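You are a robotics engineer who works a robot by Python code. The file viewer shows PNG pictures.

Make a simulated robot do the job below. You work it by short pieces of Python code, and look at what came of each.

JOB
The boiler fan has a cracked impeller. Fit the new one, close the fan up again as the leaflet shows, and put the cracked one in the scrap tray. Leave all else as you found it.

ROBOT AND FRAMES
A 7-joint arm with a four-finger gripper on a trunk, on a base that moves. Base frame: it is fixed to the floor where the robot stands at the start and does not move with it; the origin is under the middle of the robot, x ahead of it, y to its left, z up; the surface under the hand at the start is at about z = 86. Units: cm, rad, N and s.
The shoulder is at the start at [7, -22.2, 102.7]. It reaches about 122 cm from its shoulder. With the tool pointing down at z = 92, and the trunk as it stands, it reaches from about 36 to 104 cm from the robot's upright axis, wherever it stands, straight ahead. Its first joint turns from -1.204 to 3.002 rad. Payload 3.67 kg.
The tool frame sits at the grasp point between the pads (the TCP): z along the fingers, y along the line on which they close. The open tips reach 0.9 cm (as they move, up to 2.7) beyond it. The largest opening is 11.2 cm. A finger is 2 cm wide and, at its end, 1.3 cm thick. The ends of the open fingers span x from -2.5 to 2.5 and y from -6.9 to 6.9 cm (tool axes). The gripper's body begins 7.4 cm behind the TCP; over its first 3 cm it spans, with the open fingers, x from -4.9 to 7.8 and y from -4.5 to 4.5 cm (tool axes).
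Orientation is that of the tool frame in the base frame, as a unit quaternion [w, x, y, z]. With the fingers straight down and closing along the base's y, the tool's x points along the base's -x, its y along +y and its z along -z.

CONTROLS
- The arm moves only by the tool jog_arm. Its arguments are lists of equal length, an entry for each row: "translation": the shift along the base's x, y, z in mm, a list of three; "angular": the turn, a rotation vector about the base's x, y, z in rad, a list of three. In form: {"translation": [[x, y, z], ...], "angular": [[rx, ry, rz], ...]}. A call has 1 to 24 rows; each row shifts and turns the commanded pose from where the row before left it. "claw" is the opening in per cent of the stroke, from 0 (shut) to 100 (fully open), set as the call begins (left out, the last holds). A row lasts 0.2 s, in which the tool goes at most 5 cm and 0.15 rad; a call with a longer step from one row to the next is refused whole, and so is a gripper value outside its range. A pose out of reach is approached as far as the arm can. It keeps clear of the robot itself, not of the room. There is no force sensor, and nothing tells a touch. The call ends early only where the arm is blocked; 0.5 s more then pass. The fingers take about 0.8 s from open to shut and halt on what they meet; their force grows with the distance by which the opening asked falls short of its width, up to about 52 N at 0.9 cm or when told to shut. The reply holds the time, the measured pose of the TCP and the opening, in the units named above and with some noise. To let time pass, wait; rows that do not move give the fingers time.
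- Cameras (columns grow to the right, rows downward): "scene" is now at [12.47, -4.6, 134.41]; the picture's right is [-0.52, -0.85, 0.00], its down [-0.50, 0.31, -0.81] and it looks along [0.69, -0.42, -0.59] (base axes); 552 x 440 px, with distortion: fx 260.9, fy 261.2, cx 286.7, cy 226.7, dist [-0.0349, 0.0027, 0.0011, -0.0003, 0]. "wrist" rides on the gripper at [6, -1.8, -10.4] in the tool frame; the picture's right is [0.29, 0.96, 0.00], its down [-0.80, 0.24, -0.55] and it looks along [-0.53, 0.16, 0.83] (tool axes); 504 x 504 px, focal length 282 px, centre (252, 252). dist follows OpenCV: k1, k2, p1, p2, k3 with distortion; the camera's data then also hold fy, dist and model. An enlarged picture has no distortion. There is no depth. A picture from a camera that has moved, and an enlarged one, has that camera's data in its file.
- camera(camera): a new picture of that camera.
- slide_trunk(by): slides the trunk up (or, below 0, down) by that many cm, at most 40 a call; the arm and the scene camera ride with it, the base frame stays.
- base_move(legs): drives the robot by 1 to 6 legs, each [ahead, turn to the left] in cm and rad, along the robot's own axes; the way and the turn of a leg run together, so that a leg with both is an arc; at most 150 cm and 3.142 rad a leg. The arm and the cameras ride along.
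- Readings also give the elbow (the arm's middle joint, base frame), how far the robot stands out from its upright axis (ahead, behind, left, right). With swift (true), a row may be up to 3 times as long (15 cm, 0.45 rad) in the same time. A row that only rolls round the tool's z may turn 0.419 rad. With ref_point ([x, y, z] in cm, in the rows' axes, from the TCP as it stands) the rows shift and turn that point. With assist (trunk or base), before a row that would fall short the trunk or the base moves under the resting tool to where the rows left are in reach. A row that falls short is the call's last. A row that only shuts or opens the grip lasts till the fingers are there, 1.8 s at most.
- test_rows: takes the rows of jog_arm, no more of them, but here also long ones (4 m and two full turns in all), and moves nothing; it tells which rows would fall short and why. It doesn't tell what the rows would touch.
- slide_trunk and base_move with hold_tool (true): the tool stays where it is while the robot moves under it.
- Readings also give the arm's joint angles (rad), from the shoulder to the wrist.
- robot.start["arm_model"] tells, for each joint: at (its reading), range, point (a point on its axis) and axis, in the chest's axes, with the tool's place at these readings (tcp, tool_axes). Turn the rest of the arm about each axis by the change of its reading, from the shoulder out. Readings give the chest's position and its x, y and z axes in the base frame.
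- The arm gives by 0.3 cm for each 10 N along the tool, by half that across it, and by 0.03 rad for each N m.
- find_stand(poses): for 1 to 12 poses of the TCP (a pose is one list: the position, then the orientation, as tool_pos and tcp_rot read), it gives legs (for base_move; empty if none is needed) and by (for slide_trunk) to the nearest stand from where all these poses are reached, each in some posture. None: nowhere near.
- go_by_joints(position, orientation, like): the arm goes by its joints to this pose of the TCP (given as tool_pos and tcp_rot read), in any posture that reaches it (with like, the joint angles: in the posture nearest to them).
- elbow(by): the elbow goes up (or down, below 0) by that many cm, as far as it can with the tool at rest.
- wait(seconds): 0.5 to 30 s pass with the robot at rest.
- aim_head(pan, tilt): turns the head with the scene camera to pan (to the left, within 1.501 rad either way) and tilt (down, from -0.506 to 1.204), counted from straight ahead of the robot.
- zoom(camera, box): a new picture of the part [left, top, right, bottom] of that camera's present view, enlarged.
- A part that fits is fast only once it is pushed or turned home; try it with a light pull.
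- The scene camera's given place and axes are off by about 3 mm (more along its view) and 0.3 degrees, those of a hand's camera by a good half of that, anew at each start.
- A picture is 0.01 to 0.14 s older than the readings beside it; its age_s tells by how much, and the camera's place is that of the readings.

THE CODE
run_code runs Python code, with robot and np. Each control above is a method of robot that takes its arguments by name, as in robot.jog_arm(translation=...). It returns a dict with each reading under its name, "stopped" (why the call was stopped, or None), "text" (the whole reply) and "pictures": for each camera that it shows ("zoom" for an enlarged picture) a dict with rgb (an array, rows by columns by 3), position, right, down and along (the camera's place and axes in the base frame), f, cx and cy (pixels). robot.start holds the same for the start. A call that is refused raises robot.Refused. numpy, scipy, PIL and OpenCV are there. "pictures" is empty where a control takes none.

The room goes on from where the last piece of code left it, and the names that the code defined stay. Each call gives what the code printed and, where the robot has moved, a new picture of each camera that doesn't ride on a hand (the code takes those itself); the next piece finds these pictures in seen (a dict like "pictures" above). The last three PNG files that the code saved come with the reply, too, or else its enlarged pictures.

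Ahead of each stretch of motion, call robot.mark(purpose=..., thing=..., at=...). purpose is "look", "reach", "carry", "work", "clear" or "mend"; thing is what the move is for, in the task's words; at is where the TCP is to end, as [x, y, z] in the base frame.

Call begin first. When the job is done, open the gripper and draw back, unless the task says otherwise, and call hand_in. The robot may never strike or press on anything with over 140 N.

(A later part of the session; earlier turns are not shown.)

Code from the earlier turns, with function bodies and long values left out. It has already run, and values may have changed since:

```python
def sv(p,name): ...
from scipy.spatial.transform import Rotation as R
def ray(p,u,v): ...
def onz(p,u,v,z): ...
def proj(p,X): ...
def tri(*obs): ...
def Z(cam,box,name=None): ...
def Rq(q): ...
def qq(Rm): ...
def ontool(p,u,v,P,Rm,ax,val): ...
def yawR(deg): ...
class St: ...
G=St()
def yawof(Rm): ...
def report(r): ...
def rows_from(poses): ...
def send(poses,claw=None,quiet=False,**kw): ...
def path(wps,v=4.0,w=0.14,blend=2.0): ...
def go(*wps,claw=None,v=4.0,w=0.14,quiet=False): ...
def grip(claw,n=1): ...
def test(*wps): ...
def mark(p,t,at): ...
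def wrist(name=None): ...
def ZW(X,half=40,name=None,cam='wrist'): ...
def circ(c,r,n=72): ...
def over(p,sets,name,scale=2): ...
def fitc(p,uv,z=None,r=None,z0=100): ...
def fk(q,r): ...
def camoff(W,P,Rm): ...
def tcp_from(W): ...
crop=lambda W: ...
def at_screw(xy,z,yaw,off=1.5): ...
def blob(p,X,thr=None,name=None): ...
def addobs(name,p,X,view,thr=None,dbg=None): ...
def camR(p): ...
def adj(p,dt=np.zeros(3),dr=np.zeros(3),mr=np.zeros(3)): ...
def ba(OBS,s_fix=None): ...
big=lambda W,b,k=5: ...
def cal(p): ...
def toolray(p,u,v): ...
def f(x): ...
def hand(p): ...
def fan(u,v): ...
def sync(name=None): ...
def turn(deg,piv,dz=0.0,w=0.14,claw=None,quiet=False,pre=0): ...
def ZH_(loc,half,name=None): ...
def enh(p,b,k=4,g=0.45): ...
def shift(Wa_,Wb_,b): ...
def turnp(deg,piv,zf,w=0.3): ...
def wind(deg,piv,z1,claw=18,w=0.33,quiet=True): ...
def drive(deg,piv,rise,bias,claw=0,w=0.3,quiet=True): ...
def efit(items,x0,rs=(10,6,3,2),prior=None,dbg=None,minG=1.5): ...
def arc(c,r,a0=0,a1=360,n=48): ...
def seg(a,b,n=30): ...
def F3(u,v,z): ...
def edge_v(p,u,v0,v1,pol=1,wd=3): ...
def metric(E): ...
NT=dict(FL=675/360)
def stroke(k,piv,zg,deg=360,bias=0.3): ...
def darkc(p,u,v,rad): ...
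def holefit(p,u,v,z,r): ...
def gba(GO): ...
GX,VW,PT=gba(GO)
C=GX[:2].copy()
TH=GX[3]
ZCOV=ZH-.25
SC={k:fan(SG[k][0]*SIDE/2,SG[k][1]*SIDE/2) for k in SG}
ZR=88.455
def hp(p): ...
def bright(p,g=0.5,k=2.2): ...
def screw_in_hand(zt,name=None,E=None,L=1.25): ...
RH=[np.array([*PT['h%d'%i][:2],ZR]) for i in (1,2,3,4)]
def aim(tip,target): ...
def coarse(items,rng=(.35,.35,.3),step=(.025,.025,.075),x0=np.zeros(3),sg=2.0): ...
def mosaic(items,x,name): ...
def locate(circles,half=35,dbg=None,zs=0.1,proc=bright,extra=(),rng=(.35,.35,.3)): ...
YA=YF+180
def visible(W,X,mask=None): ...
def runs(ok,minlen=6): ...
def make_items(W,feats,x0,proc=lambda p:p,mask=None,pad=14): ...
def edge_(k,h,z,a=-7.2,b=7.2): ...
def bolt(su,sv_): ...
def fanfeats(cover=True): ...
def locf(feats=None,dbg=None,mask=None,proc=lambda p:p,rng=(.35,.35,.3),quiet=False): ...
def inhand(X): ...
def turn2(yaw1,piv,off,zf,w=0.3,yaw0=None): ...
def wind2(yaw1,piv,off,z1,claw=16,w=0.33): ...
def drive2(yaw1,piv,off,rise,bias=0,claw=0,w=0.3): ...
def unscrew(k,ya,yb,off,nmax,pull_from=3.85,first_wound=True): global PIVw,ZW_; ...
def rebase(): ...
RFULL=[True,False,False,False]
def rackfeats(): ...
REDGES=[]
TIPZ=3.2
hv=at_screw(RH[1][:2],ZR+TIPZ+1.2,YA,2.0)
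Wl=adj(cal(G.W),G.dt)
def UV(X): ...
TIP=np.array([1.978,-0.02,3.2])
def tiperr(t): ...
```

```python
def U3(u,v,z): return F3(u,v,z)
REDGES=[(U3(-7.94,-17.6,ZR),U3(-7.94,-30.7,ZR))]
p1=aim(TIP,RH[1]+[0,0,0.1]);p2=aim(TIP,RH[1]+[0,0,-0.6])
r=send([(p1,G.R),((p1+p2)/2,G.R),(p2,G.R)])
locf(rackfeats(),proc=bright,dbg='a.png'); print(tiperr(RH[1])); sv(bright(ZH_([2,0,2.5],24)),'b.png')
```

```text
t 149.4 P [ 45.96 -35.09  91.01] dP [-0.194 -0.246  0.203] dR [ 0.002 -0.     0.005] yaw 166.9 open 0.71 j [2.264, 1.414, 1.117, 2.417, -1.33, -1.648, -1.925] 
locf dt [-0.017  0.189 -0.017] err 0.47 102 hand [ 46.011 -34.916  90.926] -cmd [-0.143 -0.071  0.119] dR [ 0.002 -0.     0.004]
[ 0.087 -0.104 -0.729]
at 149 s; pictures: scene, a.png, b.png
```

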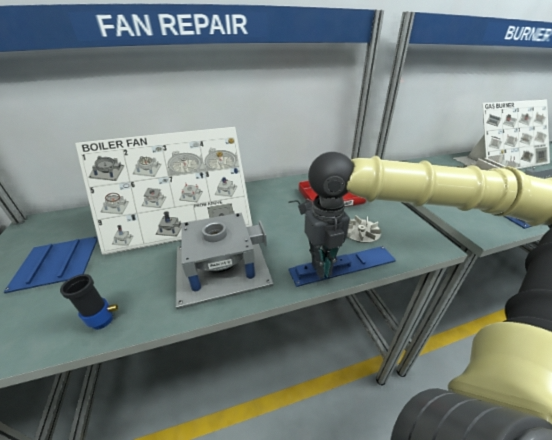

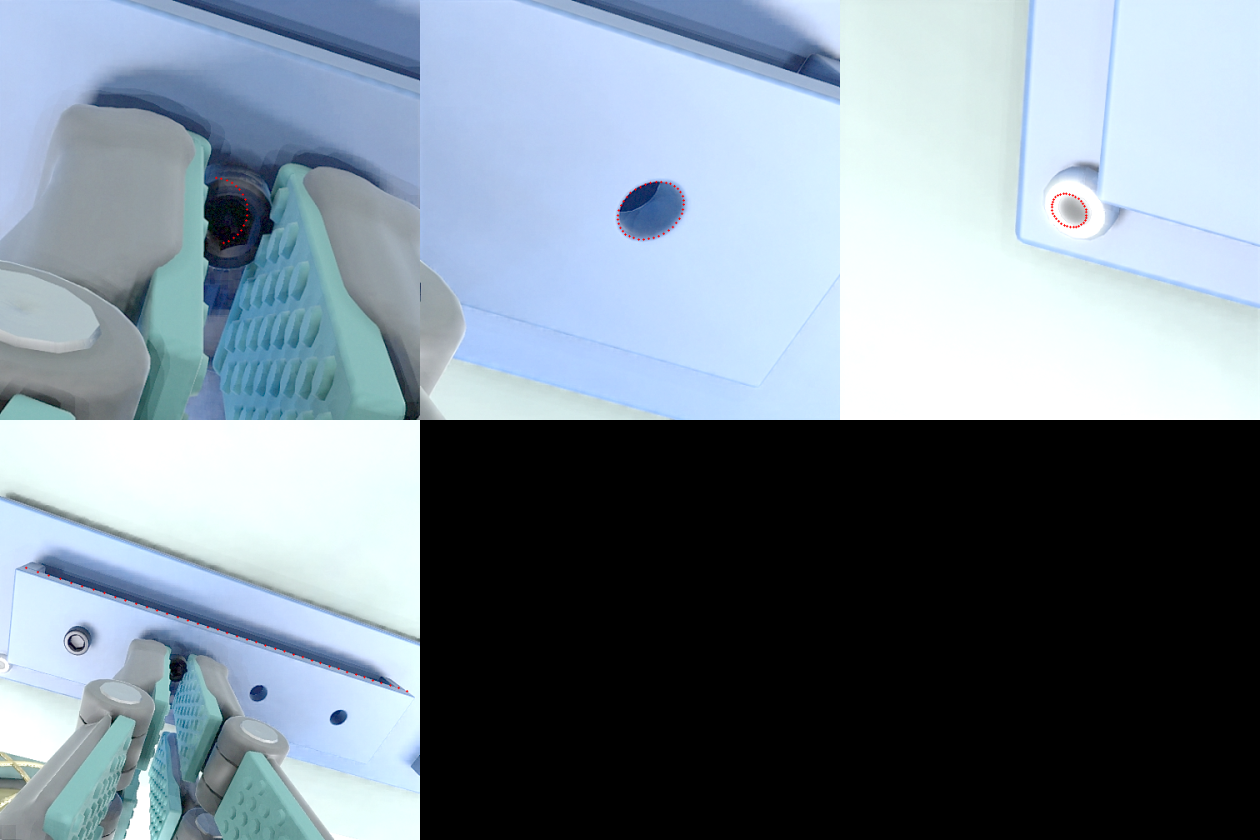

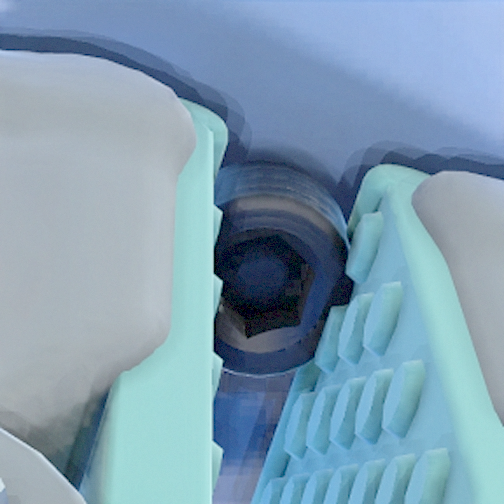

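```python
RFULL[1]=True
rebase()
hv=at_screw(SC['BR'],100.8,90,1.6)
test((G.P+[0,0,10],G.R),hv,at_screw(SC['BR'],99,215,1.6),at_screw(SC['BR'],99,90,1.6),at_screw(SC['BR'],99,-30,1.6),at_screw(SC['BR'],99,-150,1.6))
mark('clear','front right cover screw',G.P+[0,0,2.5])
r=send([(G.P.copy(),G.R)]+path([(G.P+[0,0,2.5],None)],v=2),claw=17)
wrist('c.png')
mark('reach','back right cover screw',hv[0])
r=go(([51,-32,101.5],yawR(140)),([62,-24.5,101.8],yawR(105)),hv); G.Y=90
locf(dbg='a.png'); print(inhand([*SC['BR'],ZCOV])); sv(G.W,'b.png')
```

```text
every row is in reach
t 150.7 P [ 45.96 -35.07  93.53] dP [-0.051 -0.154  0.104] dR [0.002 0.002 0.005] yaw 166.9 open 1.92 j [2.269, 1.407, 1.173, 2.403, -1.281, -1.688, -1.922] 
t 153.4 P [ 67.24 -21.63 100.91] dP [ 0.135 -0.115  0.11 ] dR [0.001 0.004 0.003] yaw 90.2 open 1.92 j [2.224, 0.853, 1.15, 1.916, -1.143, -1.527, -0.611] 
locf dt [-0.031  0.049  0.074] err 0.35 103 hand [ 67.143 -21.604 100.89 ] -cmd [ 0.038 -0.089  0.09 ] dR [ 0.002  0.004 -0.   ]
[1.521 0.021 4.551]
at 153 s; pictures: scene, c.png, a.png, b.png
```

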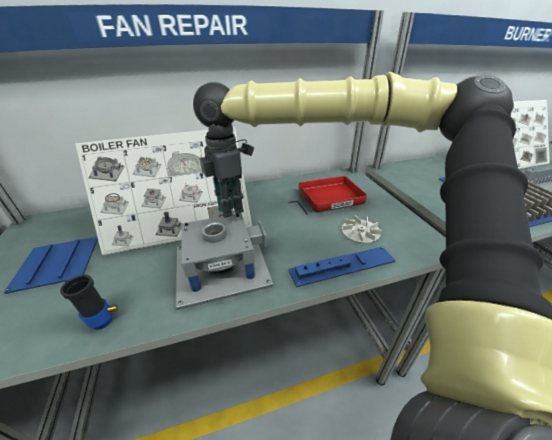

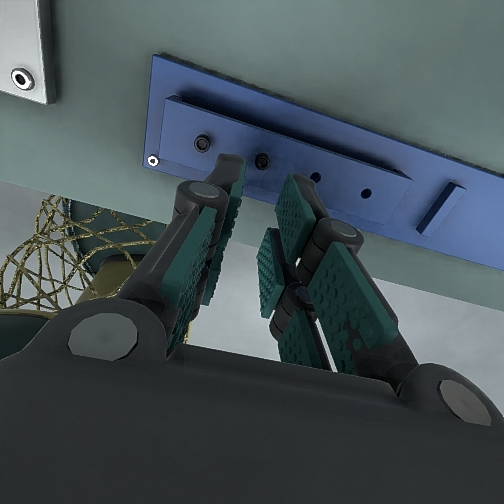

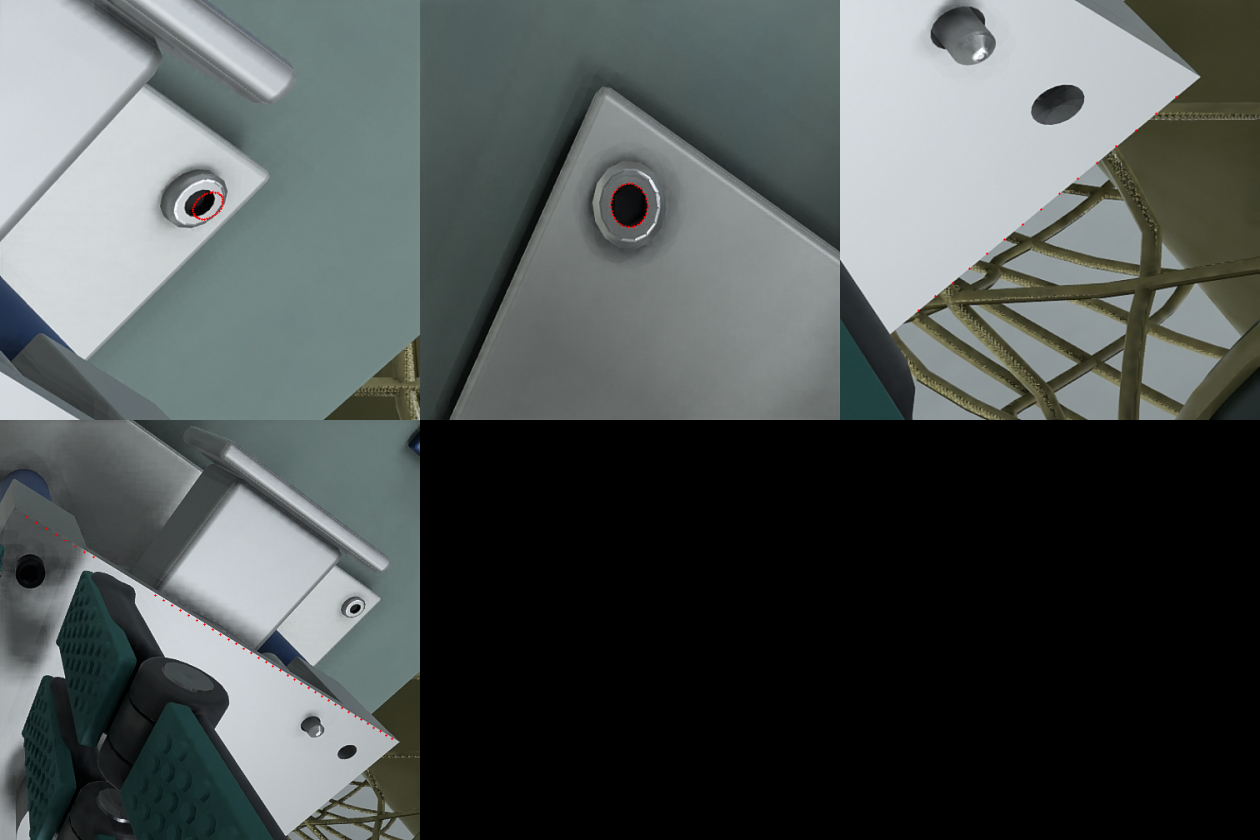

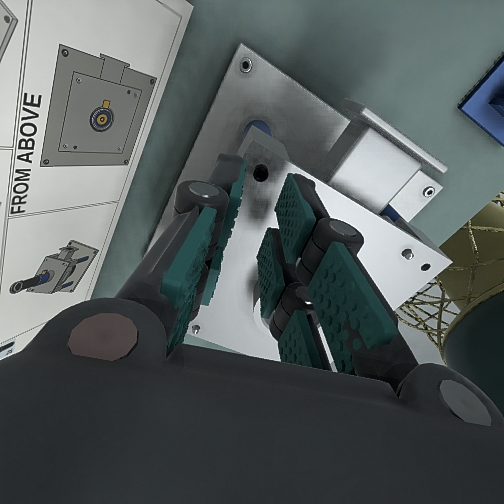

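```python
STATE=dict(FL='hole',FR='hole',BR=0.0,BL=0.0)   # rise of the screw, or hole
def head_feats(xy,zb,W):
    a=np.degrees(np.arctan2(*(np.array(xy)-W['position'][:2])[::-1]))
    return [lambda x:arc(np.array([*xy,zb+.47])-x[:3],0.42,a-75,a+75,24),lambda x:arc(np.array([*xy,zb+.02])-x[:3],0.425,a+105,a+255,24)]
def screwfeats(W,skip=()):
    F=[]
    for k,v in STATE.items():
        if k in skip: continue
        F+=[lambda x,k=k:arc(np.array([*SC[k],ZCOV])-x[:3],0.3,n=36)] if v=='hole' else head_feats(SC[k],ZCOV+v,W)
    return F
W=wrist();Wc=cal(W)
M0=np.array([9.52,9.98,87.42,7.53,7.53,7.53,7.53])
def modelfeats(W,o=3):
    return screwfeats(W)+[lambda x,a=a,b=b:arc(F3(x[o]*a,x[o+1]*b,x[o+2])-x[:3],0.242,n=36) for a,b in [(-1,-1),(-1,1),(1,1),(1,-1)]]+[lambda x,k=k,i=i:edge_(k,x[o+3+i],ZCOV)-x[:3] for i,k in enumerate('FBLR')]
it=make_items(Wc,screwfeats(W),np.zeros(3)); t=coarse(it); t,e,n=efit(it,t,rs=(5,3,2),prior=lambda x:x/.15); print(t,e,n); mosaic(it,t,'a.png')
it=make_items(Wc,modelfeats(W),np.r_[t,M0]); x,e,n=efit(it,np.r_[t,M0],rs=(12,8,4,2),prior=lambda x:np.r_[x[:3]/.15,(x[3:]-M0)/np.array([.3,.3,.1,.3,.3,.3,.3])]); print(x,e,n); mosaic(it,x,'b.png')
```

```text
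[-0.075  0.05   0.082] 0.5819501124550898 54
[-0.078  0.068  0.057  9.469  9.968 87.324  7.56   7.53   7.53   7.565] 0.25797221526058944 176
at 153 s; pictures: a.png, b.png
```

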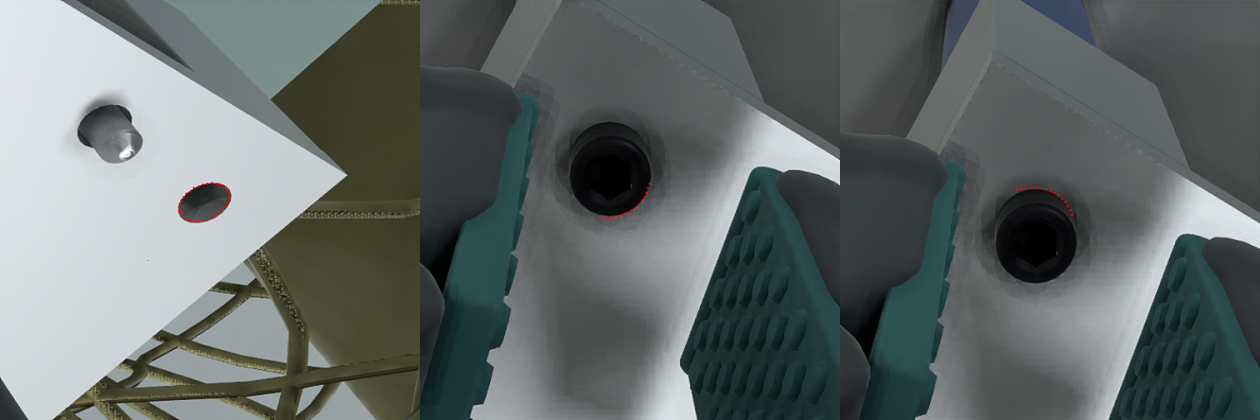

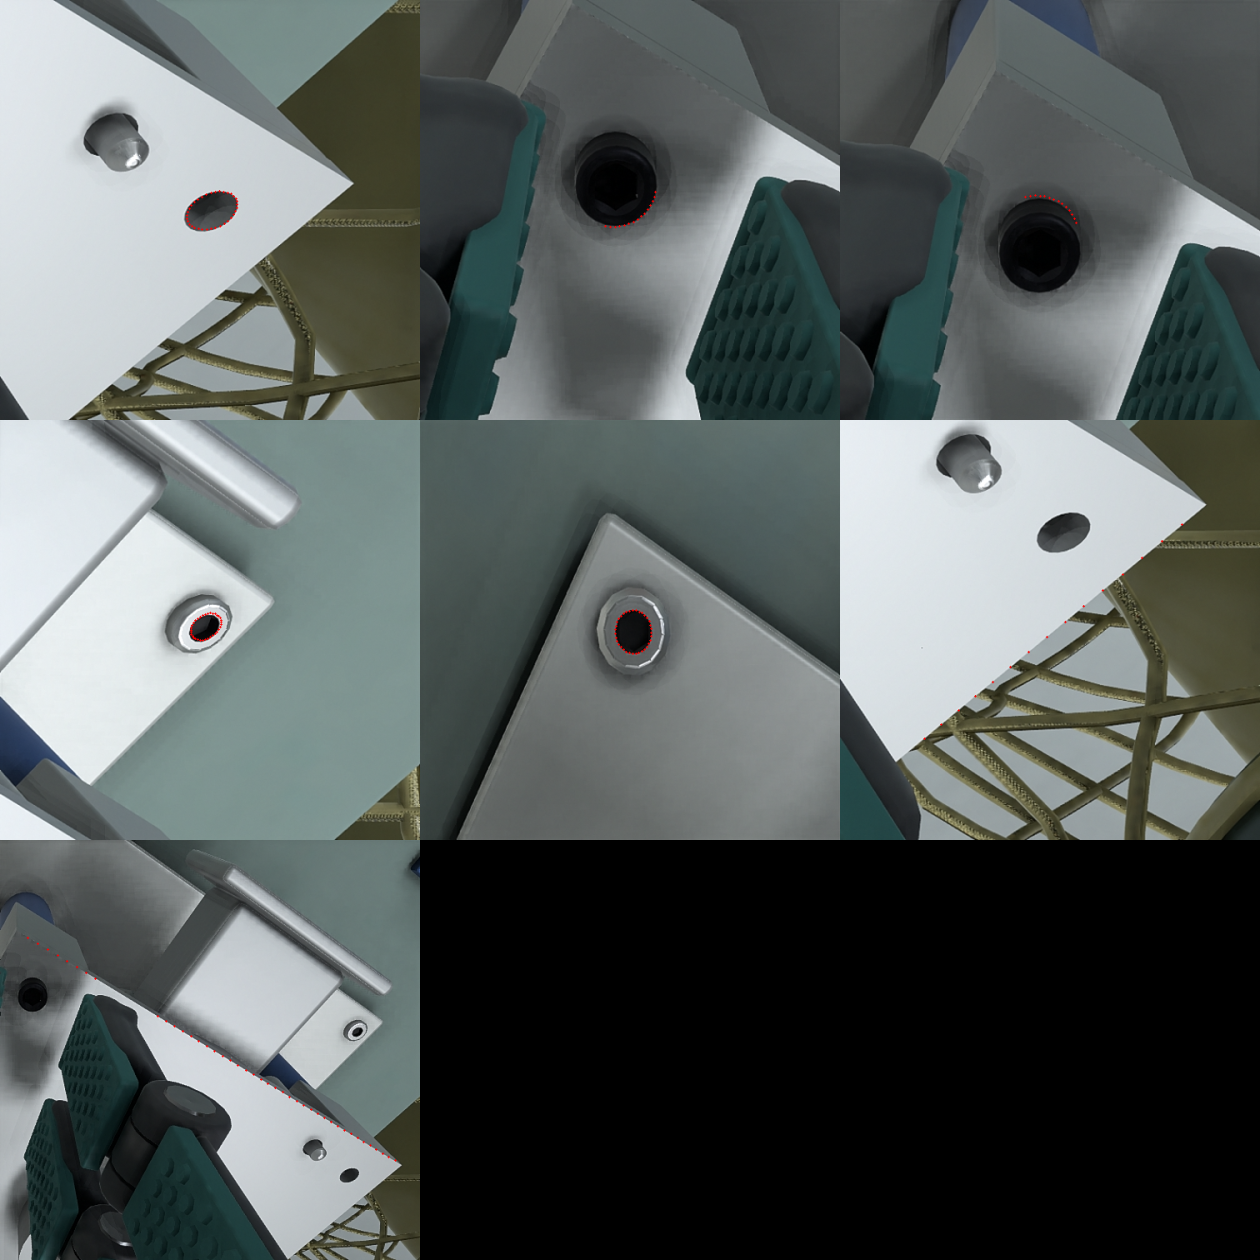

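```python
HS=7.555
def bolt(su,sv_): return F3(9.48*su,9.97*sv_,87.35)
_locf=locf; WORK=[None]
def locf(feats=None,**k):
    if feats is None: feats=fanfeats()+screwfeats(wrist(),skip=WORK)
    return _locf(feats,**k)
locf(); rebase(); OFFB=1.6
p=aim([OFFB,0,2.63],[*SC['BR'],ZCOV])
mark('reach','back right cover screw',p)
r=go((p,None),v=1.2); WORK[0]='BR'
locf(); print(inhand([*SC['BR'],ZCOV])); ZH_([1.6,0,2.3],50,'a.png')
test((G.P,yawR(160)),at_screw(SC['BR'],99,222,1.6),at_screw(SC['BR'],99,90,1.6),at_screw(SC['BR'],99,-30,1.6),at_screw(SC['BR'],99,-152,1.6));
```

```text
locf dt [-0.07   0.069  0.063] err 0.42 155 hand [ 67.104 -21.583 100.878] -cmd [-0.001 -0.068  0.078] dR [ 0.002  0.004 -0.   ]
t 154.3 P [ 67.1  -21.68  99.03] dP [-0.015 -0.16   0.061] dR [0.004 0.004 0.006] yaw 90.3 open 1.92 j [2.211, 0.857, 1.133, 1.93, -1.164, -1.497, -0.607] 
locf dt [-0.024  0.138  0.127] err 0.38 134 hand [ 67.166 -21.541  99.057] -cmd [ 0.051 -0.021  0.088] dR [0.003 0.003 0.003]
[1.582 0.058 2.717]
every row is in reach
at 154 s; pictures: scene, a.png
```

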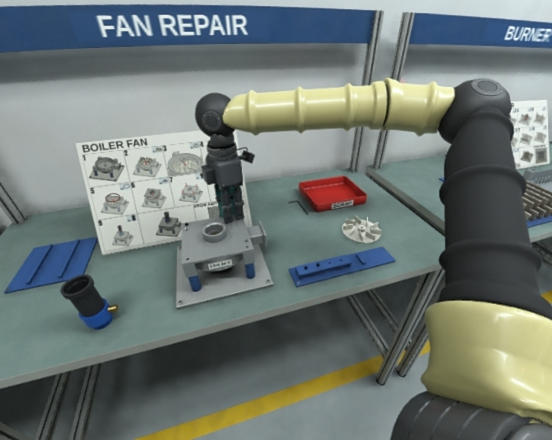

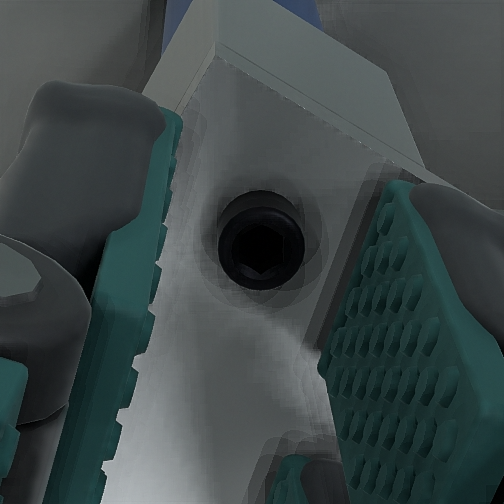

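```python
drive2.__defaults__=(0,0,0.32); wind2.__defaults__=(16,0.34)
NT['BR']=0; PIVw=SC['BR']-np.array([0.0,-0.03]); PIVd=PIVw.copy(); ZW_=G.P[2]-0.05
mark('work','back right cover screw',G.P)
print(unscrew('BR',-150,220,OFFB,3)); ZH_([1.6,0,2.3],50,'a.png'); print(G.P,G.H); report(G.last)
```

```text
BR turns 0.36 start [1.582 0.058 2.717] end [ 1.612 -0.02   2.626] dz -0.09 open 0.7 pull 0
BR turns 1.39 start [1.794 0.248 2.536] end [1.608 0.037 2.66 ] dz 0.12 open 0.72 pull 0
BR turns 2.42 start [1.541 0.064 2.568] end [ 1.463 -0.01   2.511] dz -0.06 open 0.81 pull 0
more
[ 65.917 -24.081  99.062] [ 65.978 -24.068  98.838]
t 178.1 P [ 65.92 -24.14  98.95] dP [ 0.003 -0.059 -0.112] dR [ 0.001 -0.008  0.006] yaw -139.7 open 0.81 j [2.208, 0.918, 1.155, 1.965, -1.194, -1.529, -2.885]
at 178 s; pictures: scene, a.png
```

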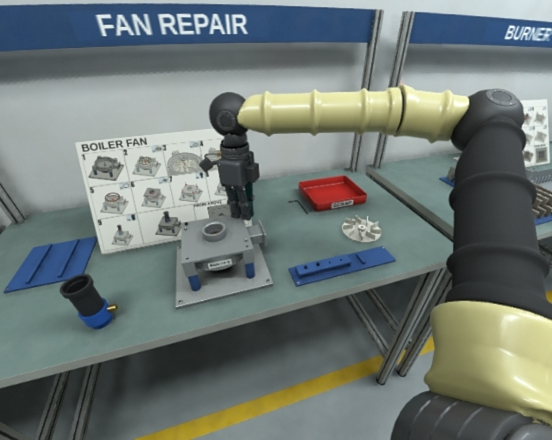

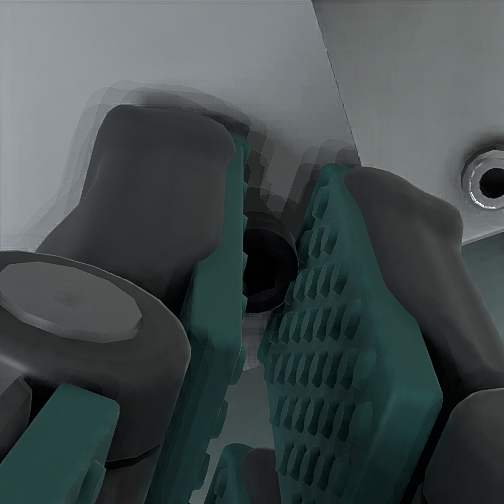

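```python
ZW_+=0.15
print(unscrew('BR',-150,220,OFFB,1,first_wound=False)); ZW_+=0.1
print(unscrew('BR',-150,220,OFFB,1,first_wound=False)); ZH_([1.6,0,2.3],50,'a.png'); print(G.P,G.H); report(G.last)
```

```text
BR turns 3.44 start [ 1.587 -0.213  2.578] end [ 1.547 -0.019  2.614] dz 0.03 open 0.76 pull 0
more
BR turns 4.47 start [1.493 0.184 2.857] end [1.527 0.07  3.064] dz 0.21 open 0.7 pull 0.35
more
[ 65.917 -24.081  99.946] [ 65.893 -24.06   99.395]
t 198.9 P [ 65.79 -24.3   99.47] dP [-0.127 -0.219 -0.476] dR [ 0.003 -0.003  0.011] yaw -139.4 open 0.7 j [2.217, 0.918, 1.15, 1.963, -1.183, -1.529, -2.896]
at 199 s; pictures: scene, a.png
```

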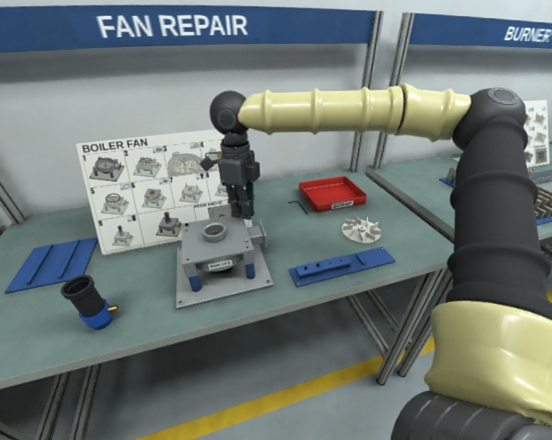

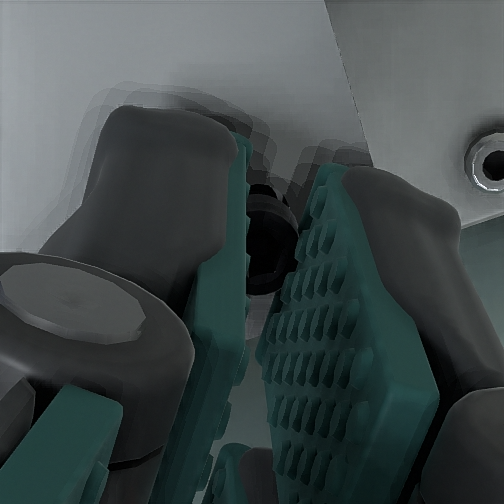

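```python
mark('carry','back right cover screw',RH[2]+[-1.5,0.4,2.6])
r=send([(G.P+[0,0,0.2],G.R),(G.P+[0,0,0.4],G.R)])
locf(); print(inhand([*SC['BR'],ZCOV])); sv(bright(ZH_([1.6,0,2.3],35)),'a.png')
```

```text
t 199.8 P [ 65.85 -24.27  99.87] dP [-0.067 -0.189 -0.476] dR [ 0.005 -0.002  0.011] yaw -139.4 open 0.7 j [2.22, 0.916, 1.15, 1.957, -1.176, -1.534, -2.899] 
locf dt [-0.174  0.071 -0.072] err 0.3 172 hand [ 65.806 -24.139  99.799] -cmd [-0.112 -0.057 -0.547] dR [0.005 0.    0.011]
[1.642 0.082 3.468]
at 200 s; pictures: scene, a.png
```

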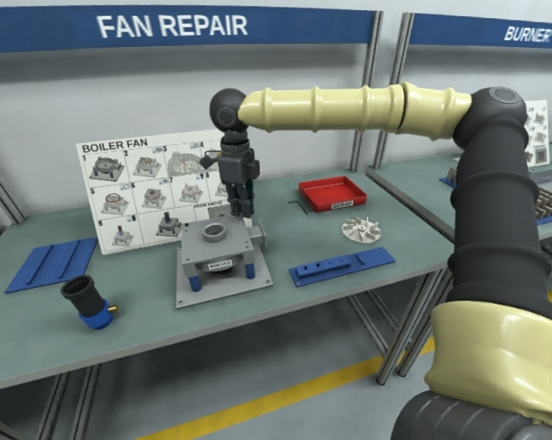

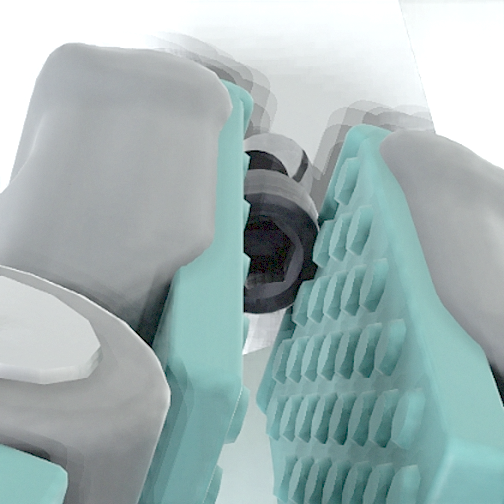

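```python
STATE['BR']='hole'; WORK[0]=None
def rackfeats(skip=None):
    return [lambda x,h=h:arc(h-x,0.305,n=40) for i,(h,fu) in enumerate(zip(RH,RFULL)) if not fu and i!=skip]+[f for h,fu in zip(RH,RFULL) if fu for f in head_feats(h[:2],ZR,wrist())]+[lambda x:arc(PT['r1']-x,0.168,n=36),lambda x:arc(bolt(-1,-1)-x,0.242,n=36)]+[lambda x,e=e:seg(e[0]-x,e[1]-x,40) for e in REDGES]
mild=lambda p:bright(p,0.7,1.3)
rebase(); TIPZ=3.38
hv=at_screw(RH[2][:2],ZR+TIPZ+1.0,YA,1.6)
r=go((G.P+[0,0,2.2],None),([51,-34.5,101],yawR(180)),(hv[0]+[0,0,3],hv[1]),hv); G.Y=YA
locf(rackfeats(),dbg='a.png',proc=mild)
x=screw_in_hand(2.11,name='b.png',E=ZH_([1.6,0,2.5],24),L=1.27); TIP=np.array([x[0]+x[2]*1.27,x[1],TIPZ]); print(tiperr(RH[2]))
```

```text
t 202.2 P [ 45.61 -38.3   93.08] dP [ 0.058 -0.34   0.245] dR [-0.    -0.     0.011] yaw 167.3 open 0.7 j [2.442, 1.471, 0.984, 2.393, -1.311, -1.705, -2.004] 
locf dt [ 0.156  0.213 -0.177] err 0.53 139 hand [ 45.564 -37.977  92.894] -cmd [ 0.012 -0.017  0.059] dR [0.    0.001 0.011]
screw in hand [ 1.594 -0.009  0.004] 0.38403402112966445 44 tip 1.599010119504822
[0.014 0.009 1.057]
at 202 s; pictures: scene, a.png, b.png
```

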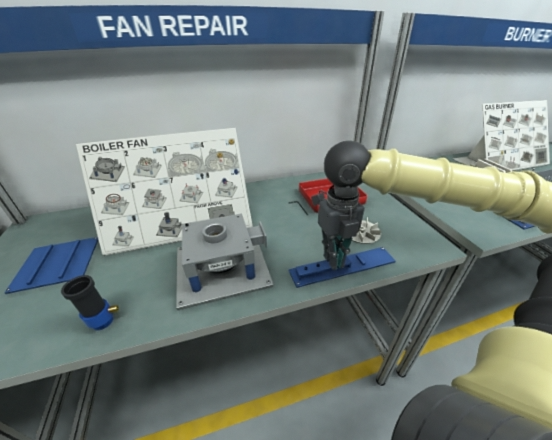

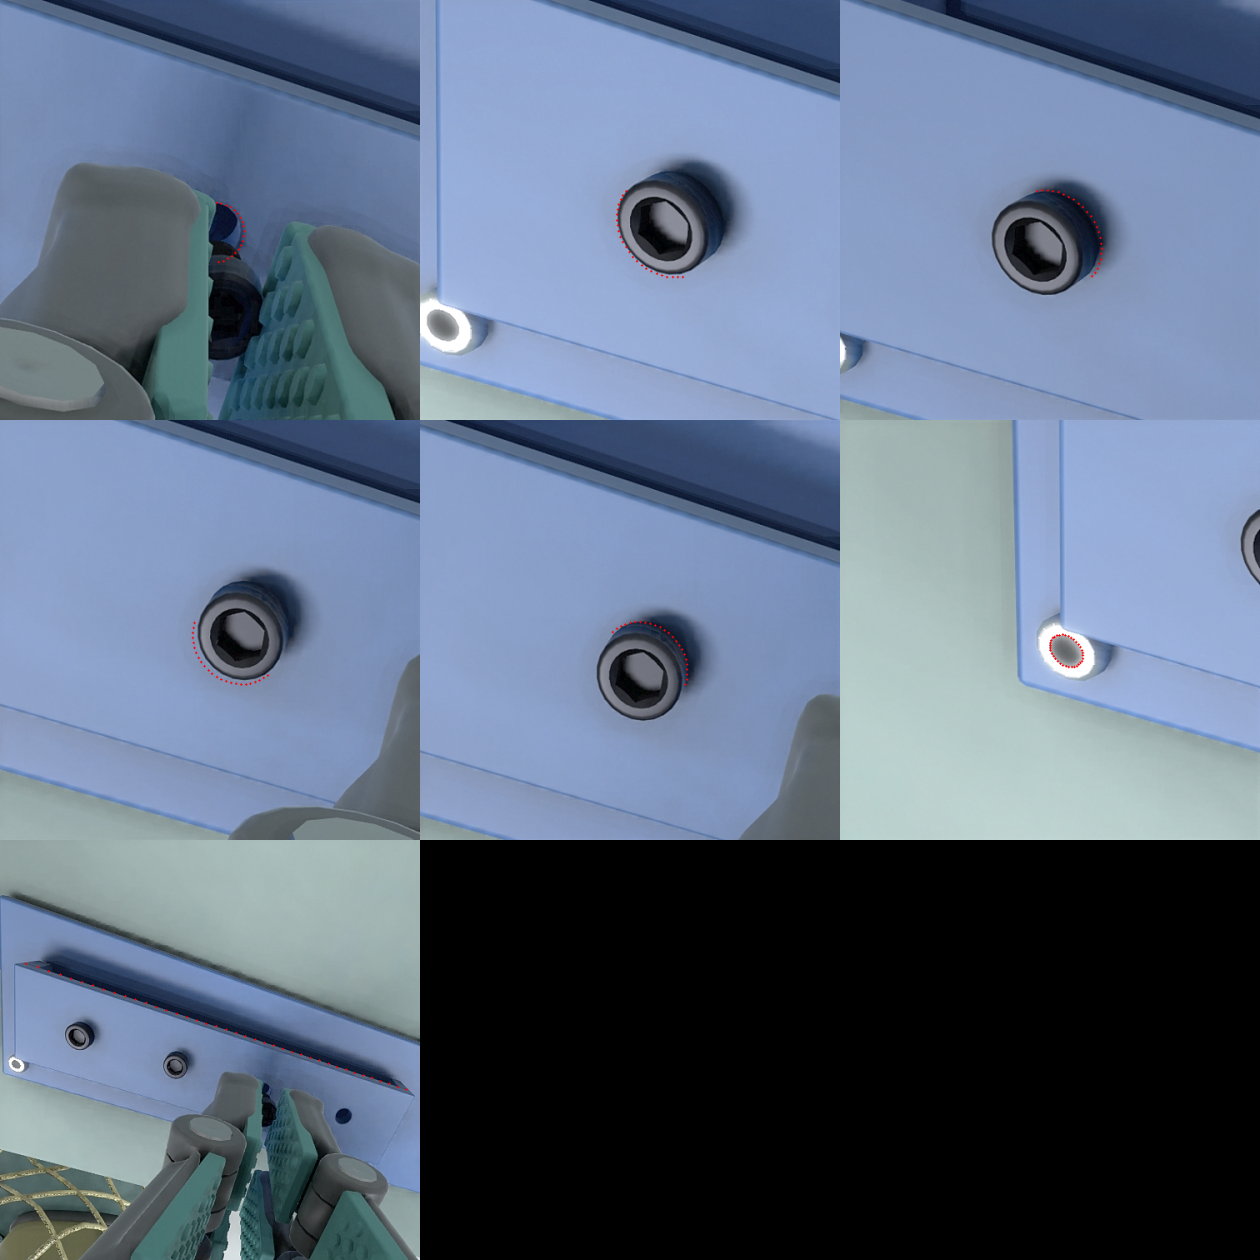

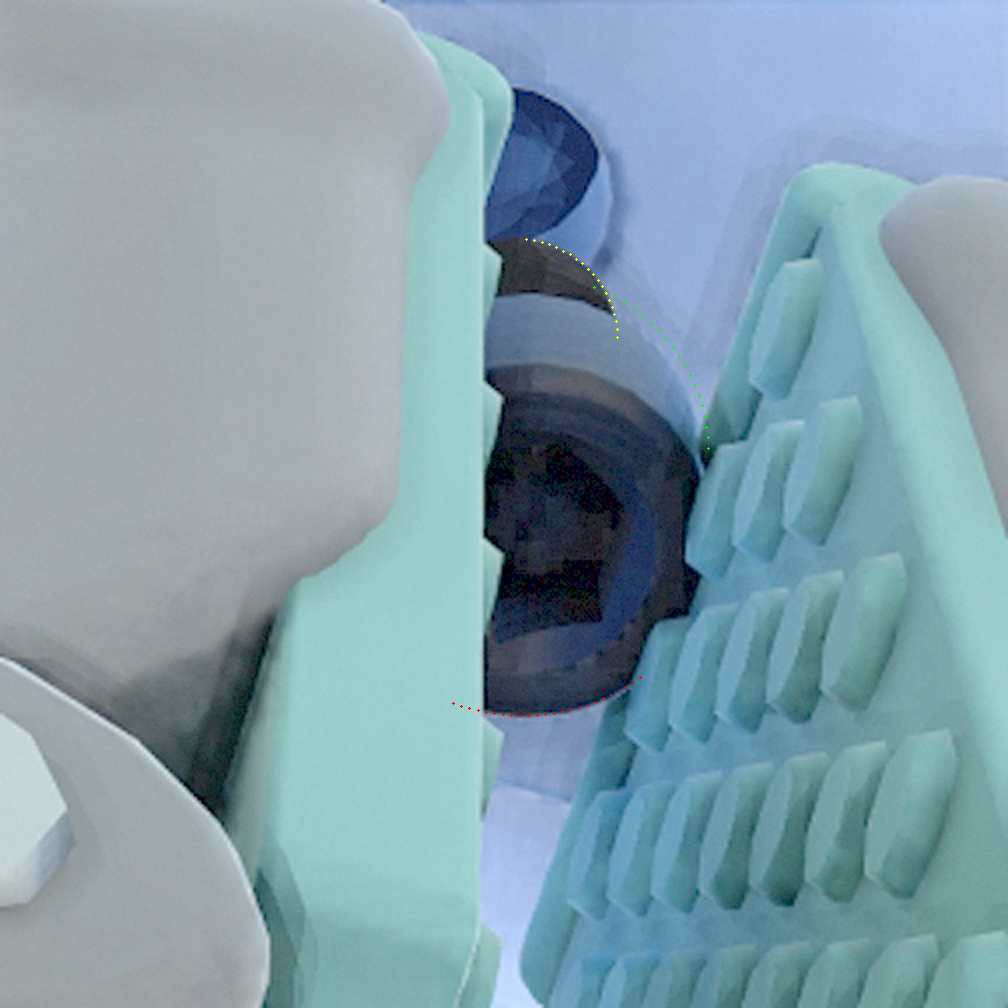

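```python
def insert(t,loc,depth,tol=0.05,h=0.15):
    for i in range(3):
        r=go((aim(TIP,t+[0,0,h]),None),v=1,quiet=True); loc(); e=tiperr(t); print('tip err',e)
        if np.hypot(*e[:2])<0.09 and e[2]<0.45: break
    sv(bright(ZH_([TIP[0],0,2.5],24)),'a.png')
    p1=aim(TIP,t+[0,0,min(0.1,e[2])]);p2=aim(TIP,t+[0,0,-depth])
    r=send([(p1,G.R),((p1+p2)/2,G.R),(p2,G.R)],quiet=True); loc(); e=tiperr(t); print('in',e)
    sv(bright(ZH_([TIP[0],0,2.5],24)),'b.png'); return e
insert(RH[2],lambda:locf(rackfeats(),proc=mild),0.68);
```

```text
locf dt [ 0.114  0.061 -0.006] err 0.4 139 hand [ 45.556 -37.931  91.996] -cmd [0.019 0.039 0.068] dR [ 0.002 -0.001  0.011]
tip err [0.012 0.063 0.161]
locf dt [0.075 0.286 0.169] err 0.53 139 hand [ 45.553 -37.877  91.164] -cmd [0.027 0.156 0.078] dR [-0.001 -0.     0.011]
in [ 0.006  0.106 -0.67 ]
at 204 s; pictures: scene, a.png, b.png
```

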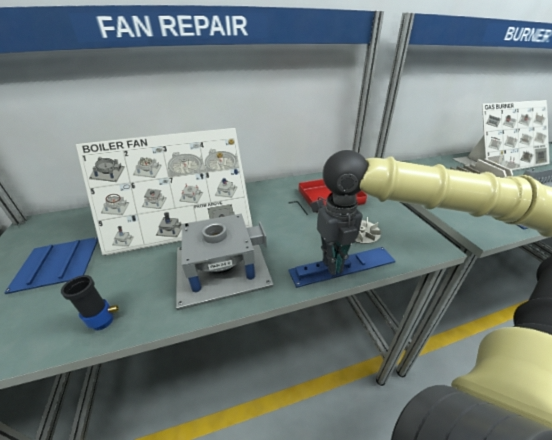

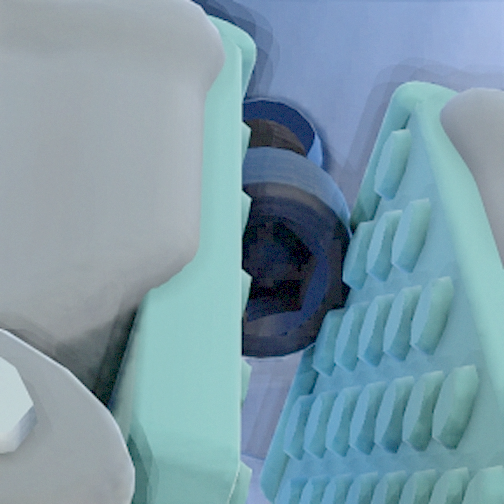

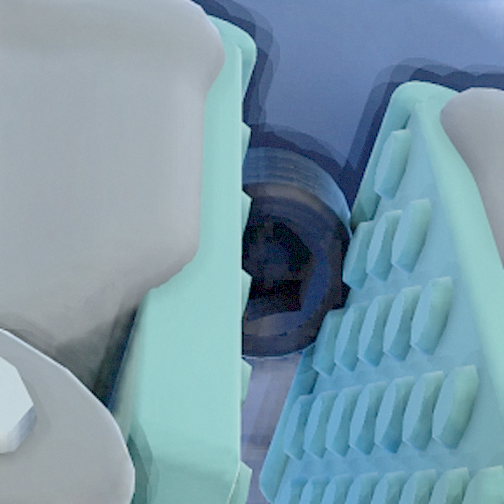

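```python
RFULL[2]=True
rebase()
hv=at_screw(SC['BL'],101.0,-35,2.05)
test((G.P+[0,0,10],G.R),([58,-24,102],yawR(70)),hv,at_screw(SC['BL'],99,45,2.05),at_screw(SC['BL'],99,-85,2.05))
mark('clear','back right cover screw',G.P+[0,0,2.5])
r=send([(G.P.copy(),G.R)]+path([(G.P+[0,0,2.5],None)],v=2),claw=16)
wrist('c.png')
mark('reach','back left cover screw',hv[0])
r=send(path([([49,-34,101],yawR(130)),([58,-23,103],yawR(60)),(hv[0]+[-1,-1.5,1.3],yawR(-20)),hv],w=0.2),swift=True); G.Y=-35
locf(dbg='a.png'); print(inhand([*SC['BL'],ZCOV])); J2=ZW(F3(5.3,6.4,96.6),45,'b.png')
```

```text
every row is in reach
t 204.9 P [ 45.63 -38.19  93.76] dP [ 0.077 -0.313  0.096] dR [ 0.002 -0.     0.013] yaw 167.4 open 1.78 j [2.454, 1.466, 0.986, 2.389, -1.297, -1.71, -2.004] 
t 209.1 P [ 71.76 -12.08 100.82] dP [ 0.017 -0.197 -0.18 ] dR [ 0.006 -0.002  0.006] yaw -34.7 open 1.78 j [2.449, 0.496, 0.775, 1.784, -0.848, -1.22, 1.445] 
locf dt [-0.112  0.025 -0.109] err 0.45 164 hand [ 71.724 -12.105 100.783] -cmd [-0.02  -0.222 -0.217] dR [ 0.005 -0.001  0.005]
[2.151 0.182 4.454]
at 209 s; pictures: scene, c.png, a.png, b.png
```

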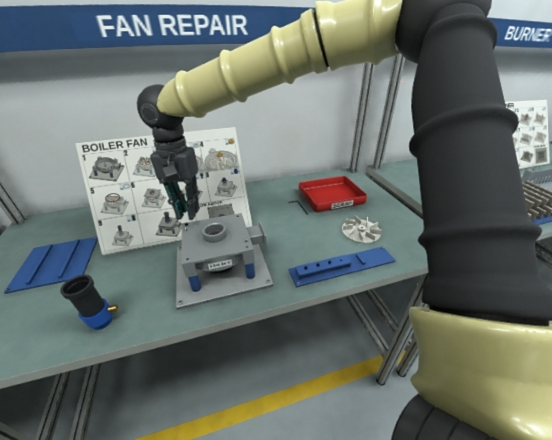

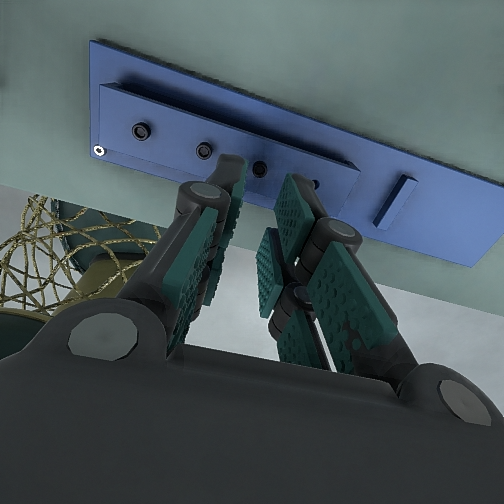

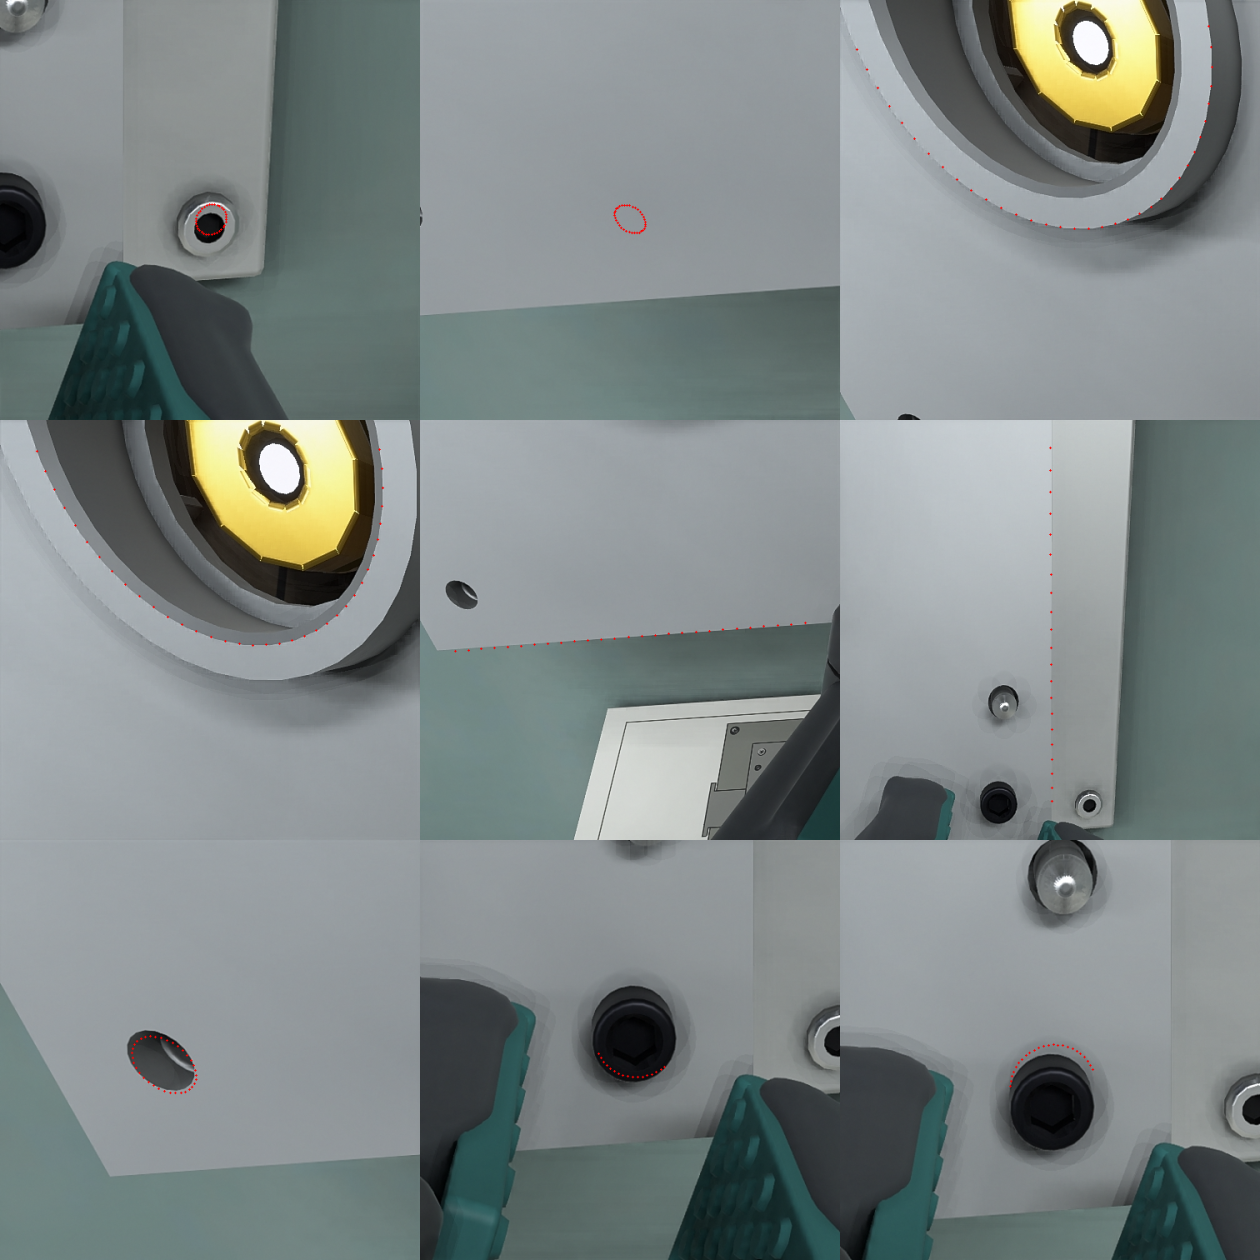

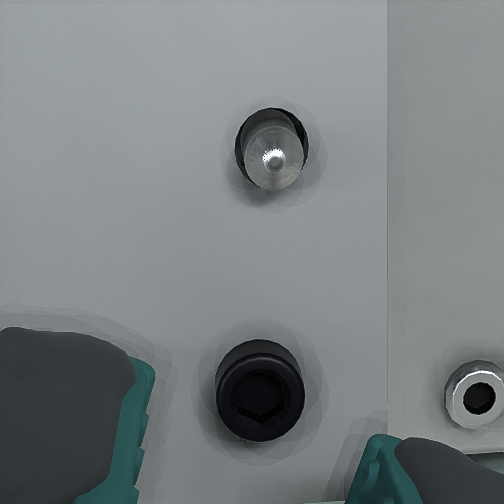

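```python
cj=adj(cal(J2),G.dt); d=onz(cj,271,148,ZCOV); sb=onz(cj,260,391,ZCOV+.24); dd=(d-sb)[:2]
print(UV(d),UV(sb),UV(onz(cj,274,161,ZCOV+.85)),np.linalg.norm(dd),np.degrees(np.arctan2(-dd[1],-dd[0])))
SC['BL']=0.5*(SC['BL']+sb[:2])
rebase(); p=aim([2.05,0,2.62],[*SC['BL'],ZCOV])
mark('reach','back left cover screw',p)
r=go((p,None),v=1.2); WORK[0]='BL'
locf(); print(inhand([*SC['BL'],ZCOV])); ZH_([2.3,0,2.3],50,'a.png');
```

```text
[ 4.446  6.56  96.335] [ 6.45   6.351 96.575] [ 4.408  6.54  97.185] 2.0147881152759943 -19.36545874205245
t 210.1 P [ 71.73 -11.87  99.12] dP [-0.048  0.04   0.169] dR [0.009 0.001 0.008] yaw -34.5 open 1.78 j [2.435, 0.489, 0.761, 1.796, -0.859, -1.187, 1.45] 
locf dt [ 0.007  0.121 -0.018] err 0.29 119 hand [ 71.723 -11.775  99.065] -cmd [-0.055  0.135  0.114] dR [0.007 0.001 0.009]
[ 1.919 -0.073  2.74 ]
at 210 s; pictures: scene, a.png
```

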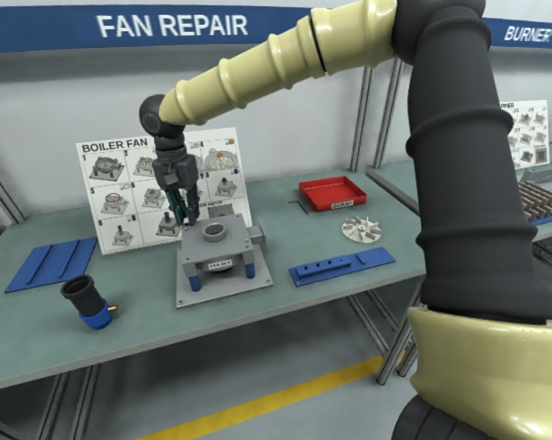

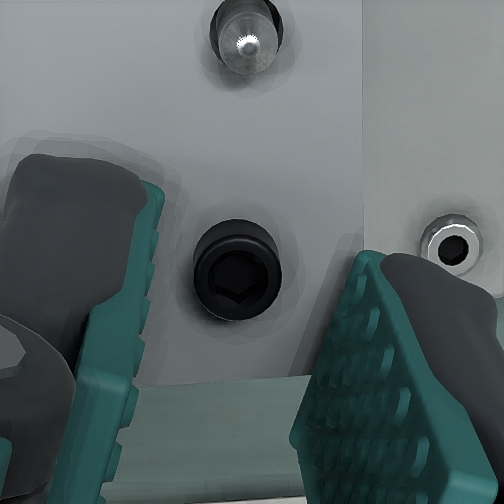

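```python
def rebase(k=0.7):
    G.P=G.H.copy(); G.R=R.from_rotvec(k*(G.HR*G.R.inv()).as_rotvec())*G.R
rebase(); G.Y=yawof(G.R)
NT['BL']=0; PIVw=SC['BL'].copy(); PIVd=PIVw.copy(); ZW_=G.P[2]-0.08
mark('work','back left cover screw',G.P)
r=send([(G.P-[0,0,0.09],G.R)],quiet=True)
print(unscrew('BL',-81,42.5,2.05,2)); ZH_([2.3,0,2.3],50,'a.png'); print(G.P,G.H); report(G.last)
```

```text
BL turns 0.21 start [ 1.973 -0.049  2.642] end [ 2.035 -0.128  2.643] dz 0.01 open 0.74 pull 0
BL turns 0.56 start [ 2.084 -0.041  2.539] end [ 2.121 -0.08   2.608] dz 0.08 open 0.72 pull 0
more
[71.571 -9.377 99.013] [71.583 -9.239 98.958]
t 217.8 P [71.54 -9.38 99.03] dP [-0.031 -0.003  0.017] dR [ 0.005 -0.002  0.006] yaw 42.8 open 0.72 j [2.271, 0.562, 1.011, 1.791, -1.023, -1.33, 0.244]
at 218 s; pictures: scene, a.png
```

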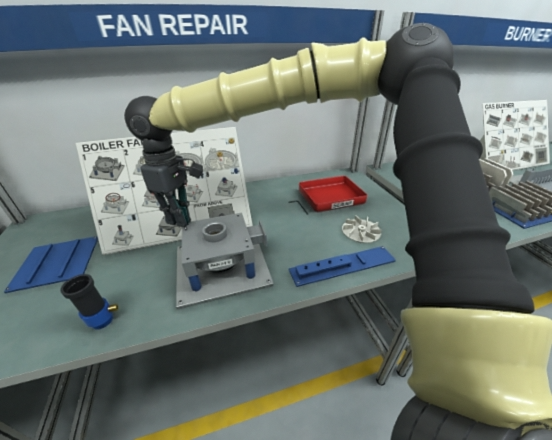

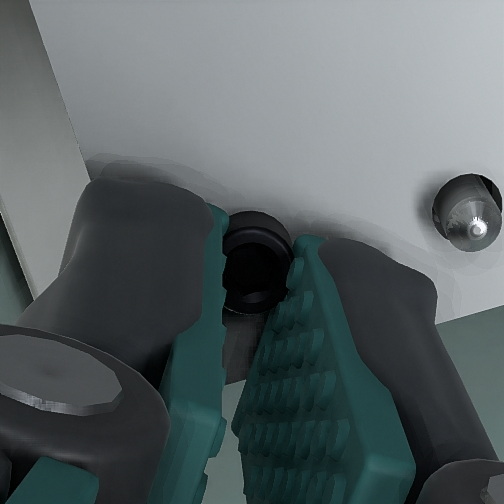

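```python
for i in range(12):
    ZW_+=0.04
    s_=unscrew('BL',-81,42.5,1.98,1,pull_from=4.15,first_wound=False)
    if s_!='more': break
print(s_); sv(bright(ZH_([2,0,2.3],35)),'a.png'); print(G.P,G.H); report(G.last)
```

```text
BL turns 0.90 start [ 2.172 -0.014  2.596] end [ 1.999 -0.069  2.71 ] dz 0.12 open 0.72 pull 0
BL turns 1.24 start [ 1.893 -0.057  2.64 ] end [ 1.976 -0.033  2.685] dz 0.05 open 0.7 pull 0
BL turns 1.59 start [1.948 0.059 2.725] end [ 1.987 -0.04   2.74 ] dz 0.02 open 0.7 pull 0
BL turns 1.93 start [2.158 0.037 2.663] end [ 2.047 -0.04   2.732] dz 0.08 open 0.7 pull 0
BL turns 2.27 start [ 1.906 -0.086  2.779] end [ 1.93  -0.179  2.788] dz 0.02 open 0.75 pull 0
BL turns 2.62 start [ 1.962 -0.021  2.749] end [ 1.974 -0.079  2.812] dz 0.07 open 0.7 pull 0
BL turns 2.96 start [ 1.847 -0.002  2.721] end [ 1.932 -0.132  2.814] dz 0.09 open 0.7 pull 0
BL turns 3.30 start [2.097 0.023 2.75 ] end [ 2.075 -0.054  2.84 ] dz 0.08 open 0.69 pull 0
BL turns 3.64 start [1.916 0.038 2.793] end [ 1.899 -0.038  2.839] dz 0.04 open 0.72 pull 0
BL turns 3.99 start [2.044 0.027 2.858] end [ 2.042 -0.056  2.919] dz 0.07 open 0.74 pull 0
BL turns 4.33 start [ 1.961 -0.117  2.837] end [2.042 0.056 3.21 ] dz 0.39 open 0.71 pull 0.35
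free
[71.519 -9.424 99.885] [71.613 -9.386 99.556]
t 273.8 P [71.7  -9.48 99.75] dP [ 0.181 -0.056 -0.135] dR [ 0.003 -0.003  0.007] yaw 42.9 open 0.71 j [2.243, 0.578, 1.058, 1.785, -1.049, -1.37, 0.26]
at 274 s; pictures: scene, a.png
```

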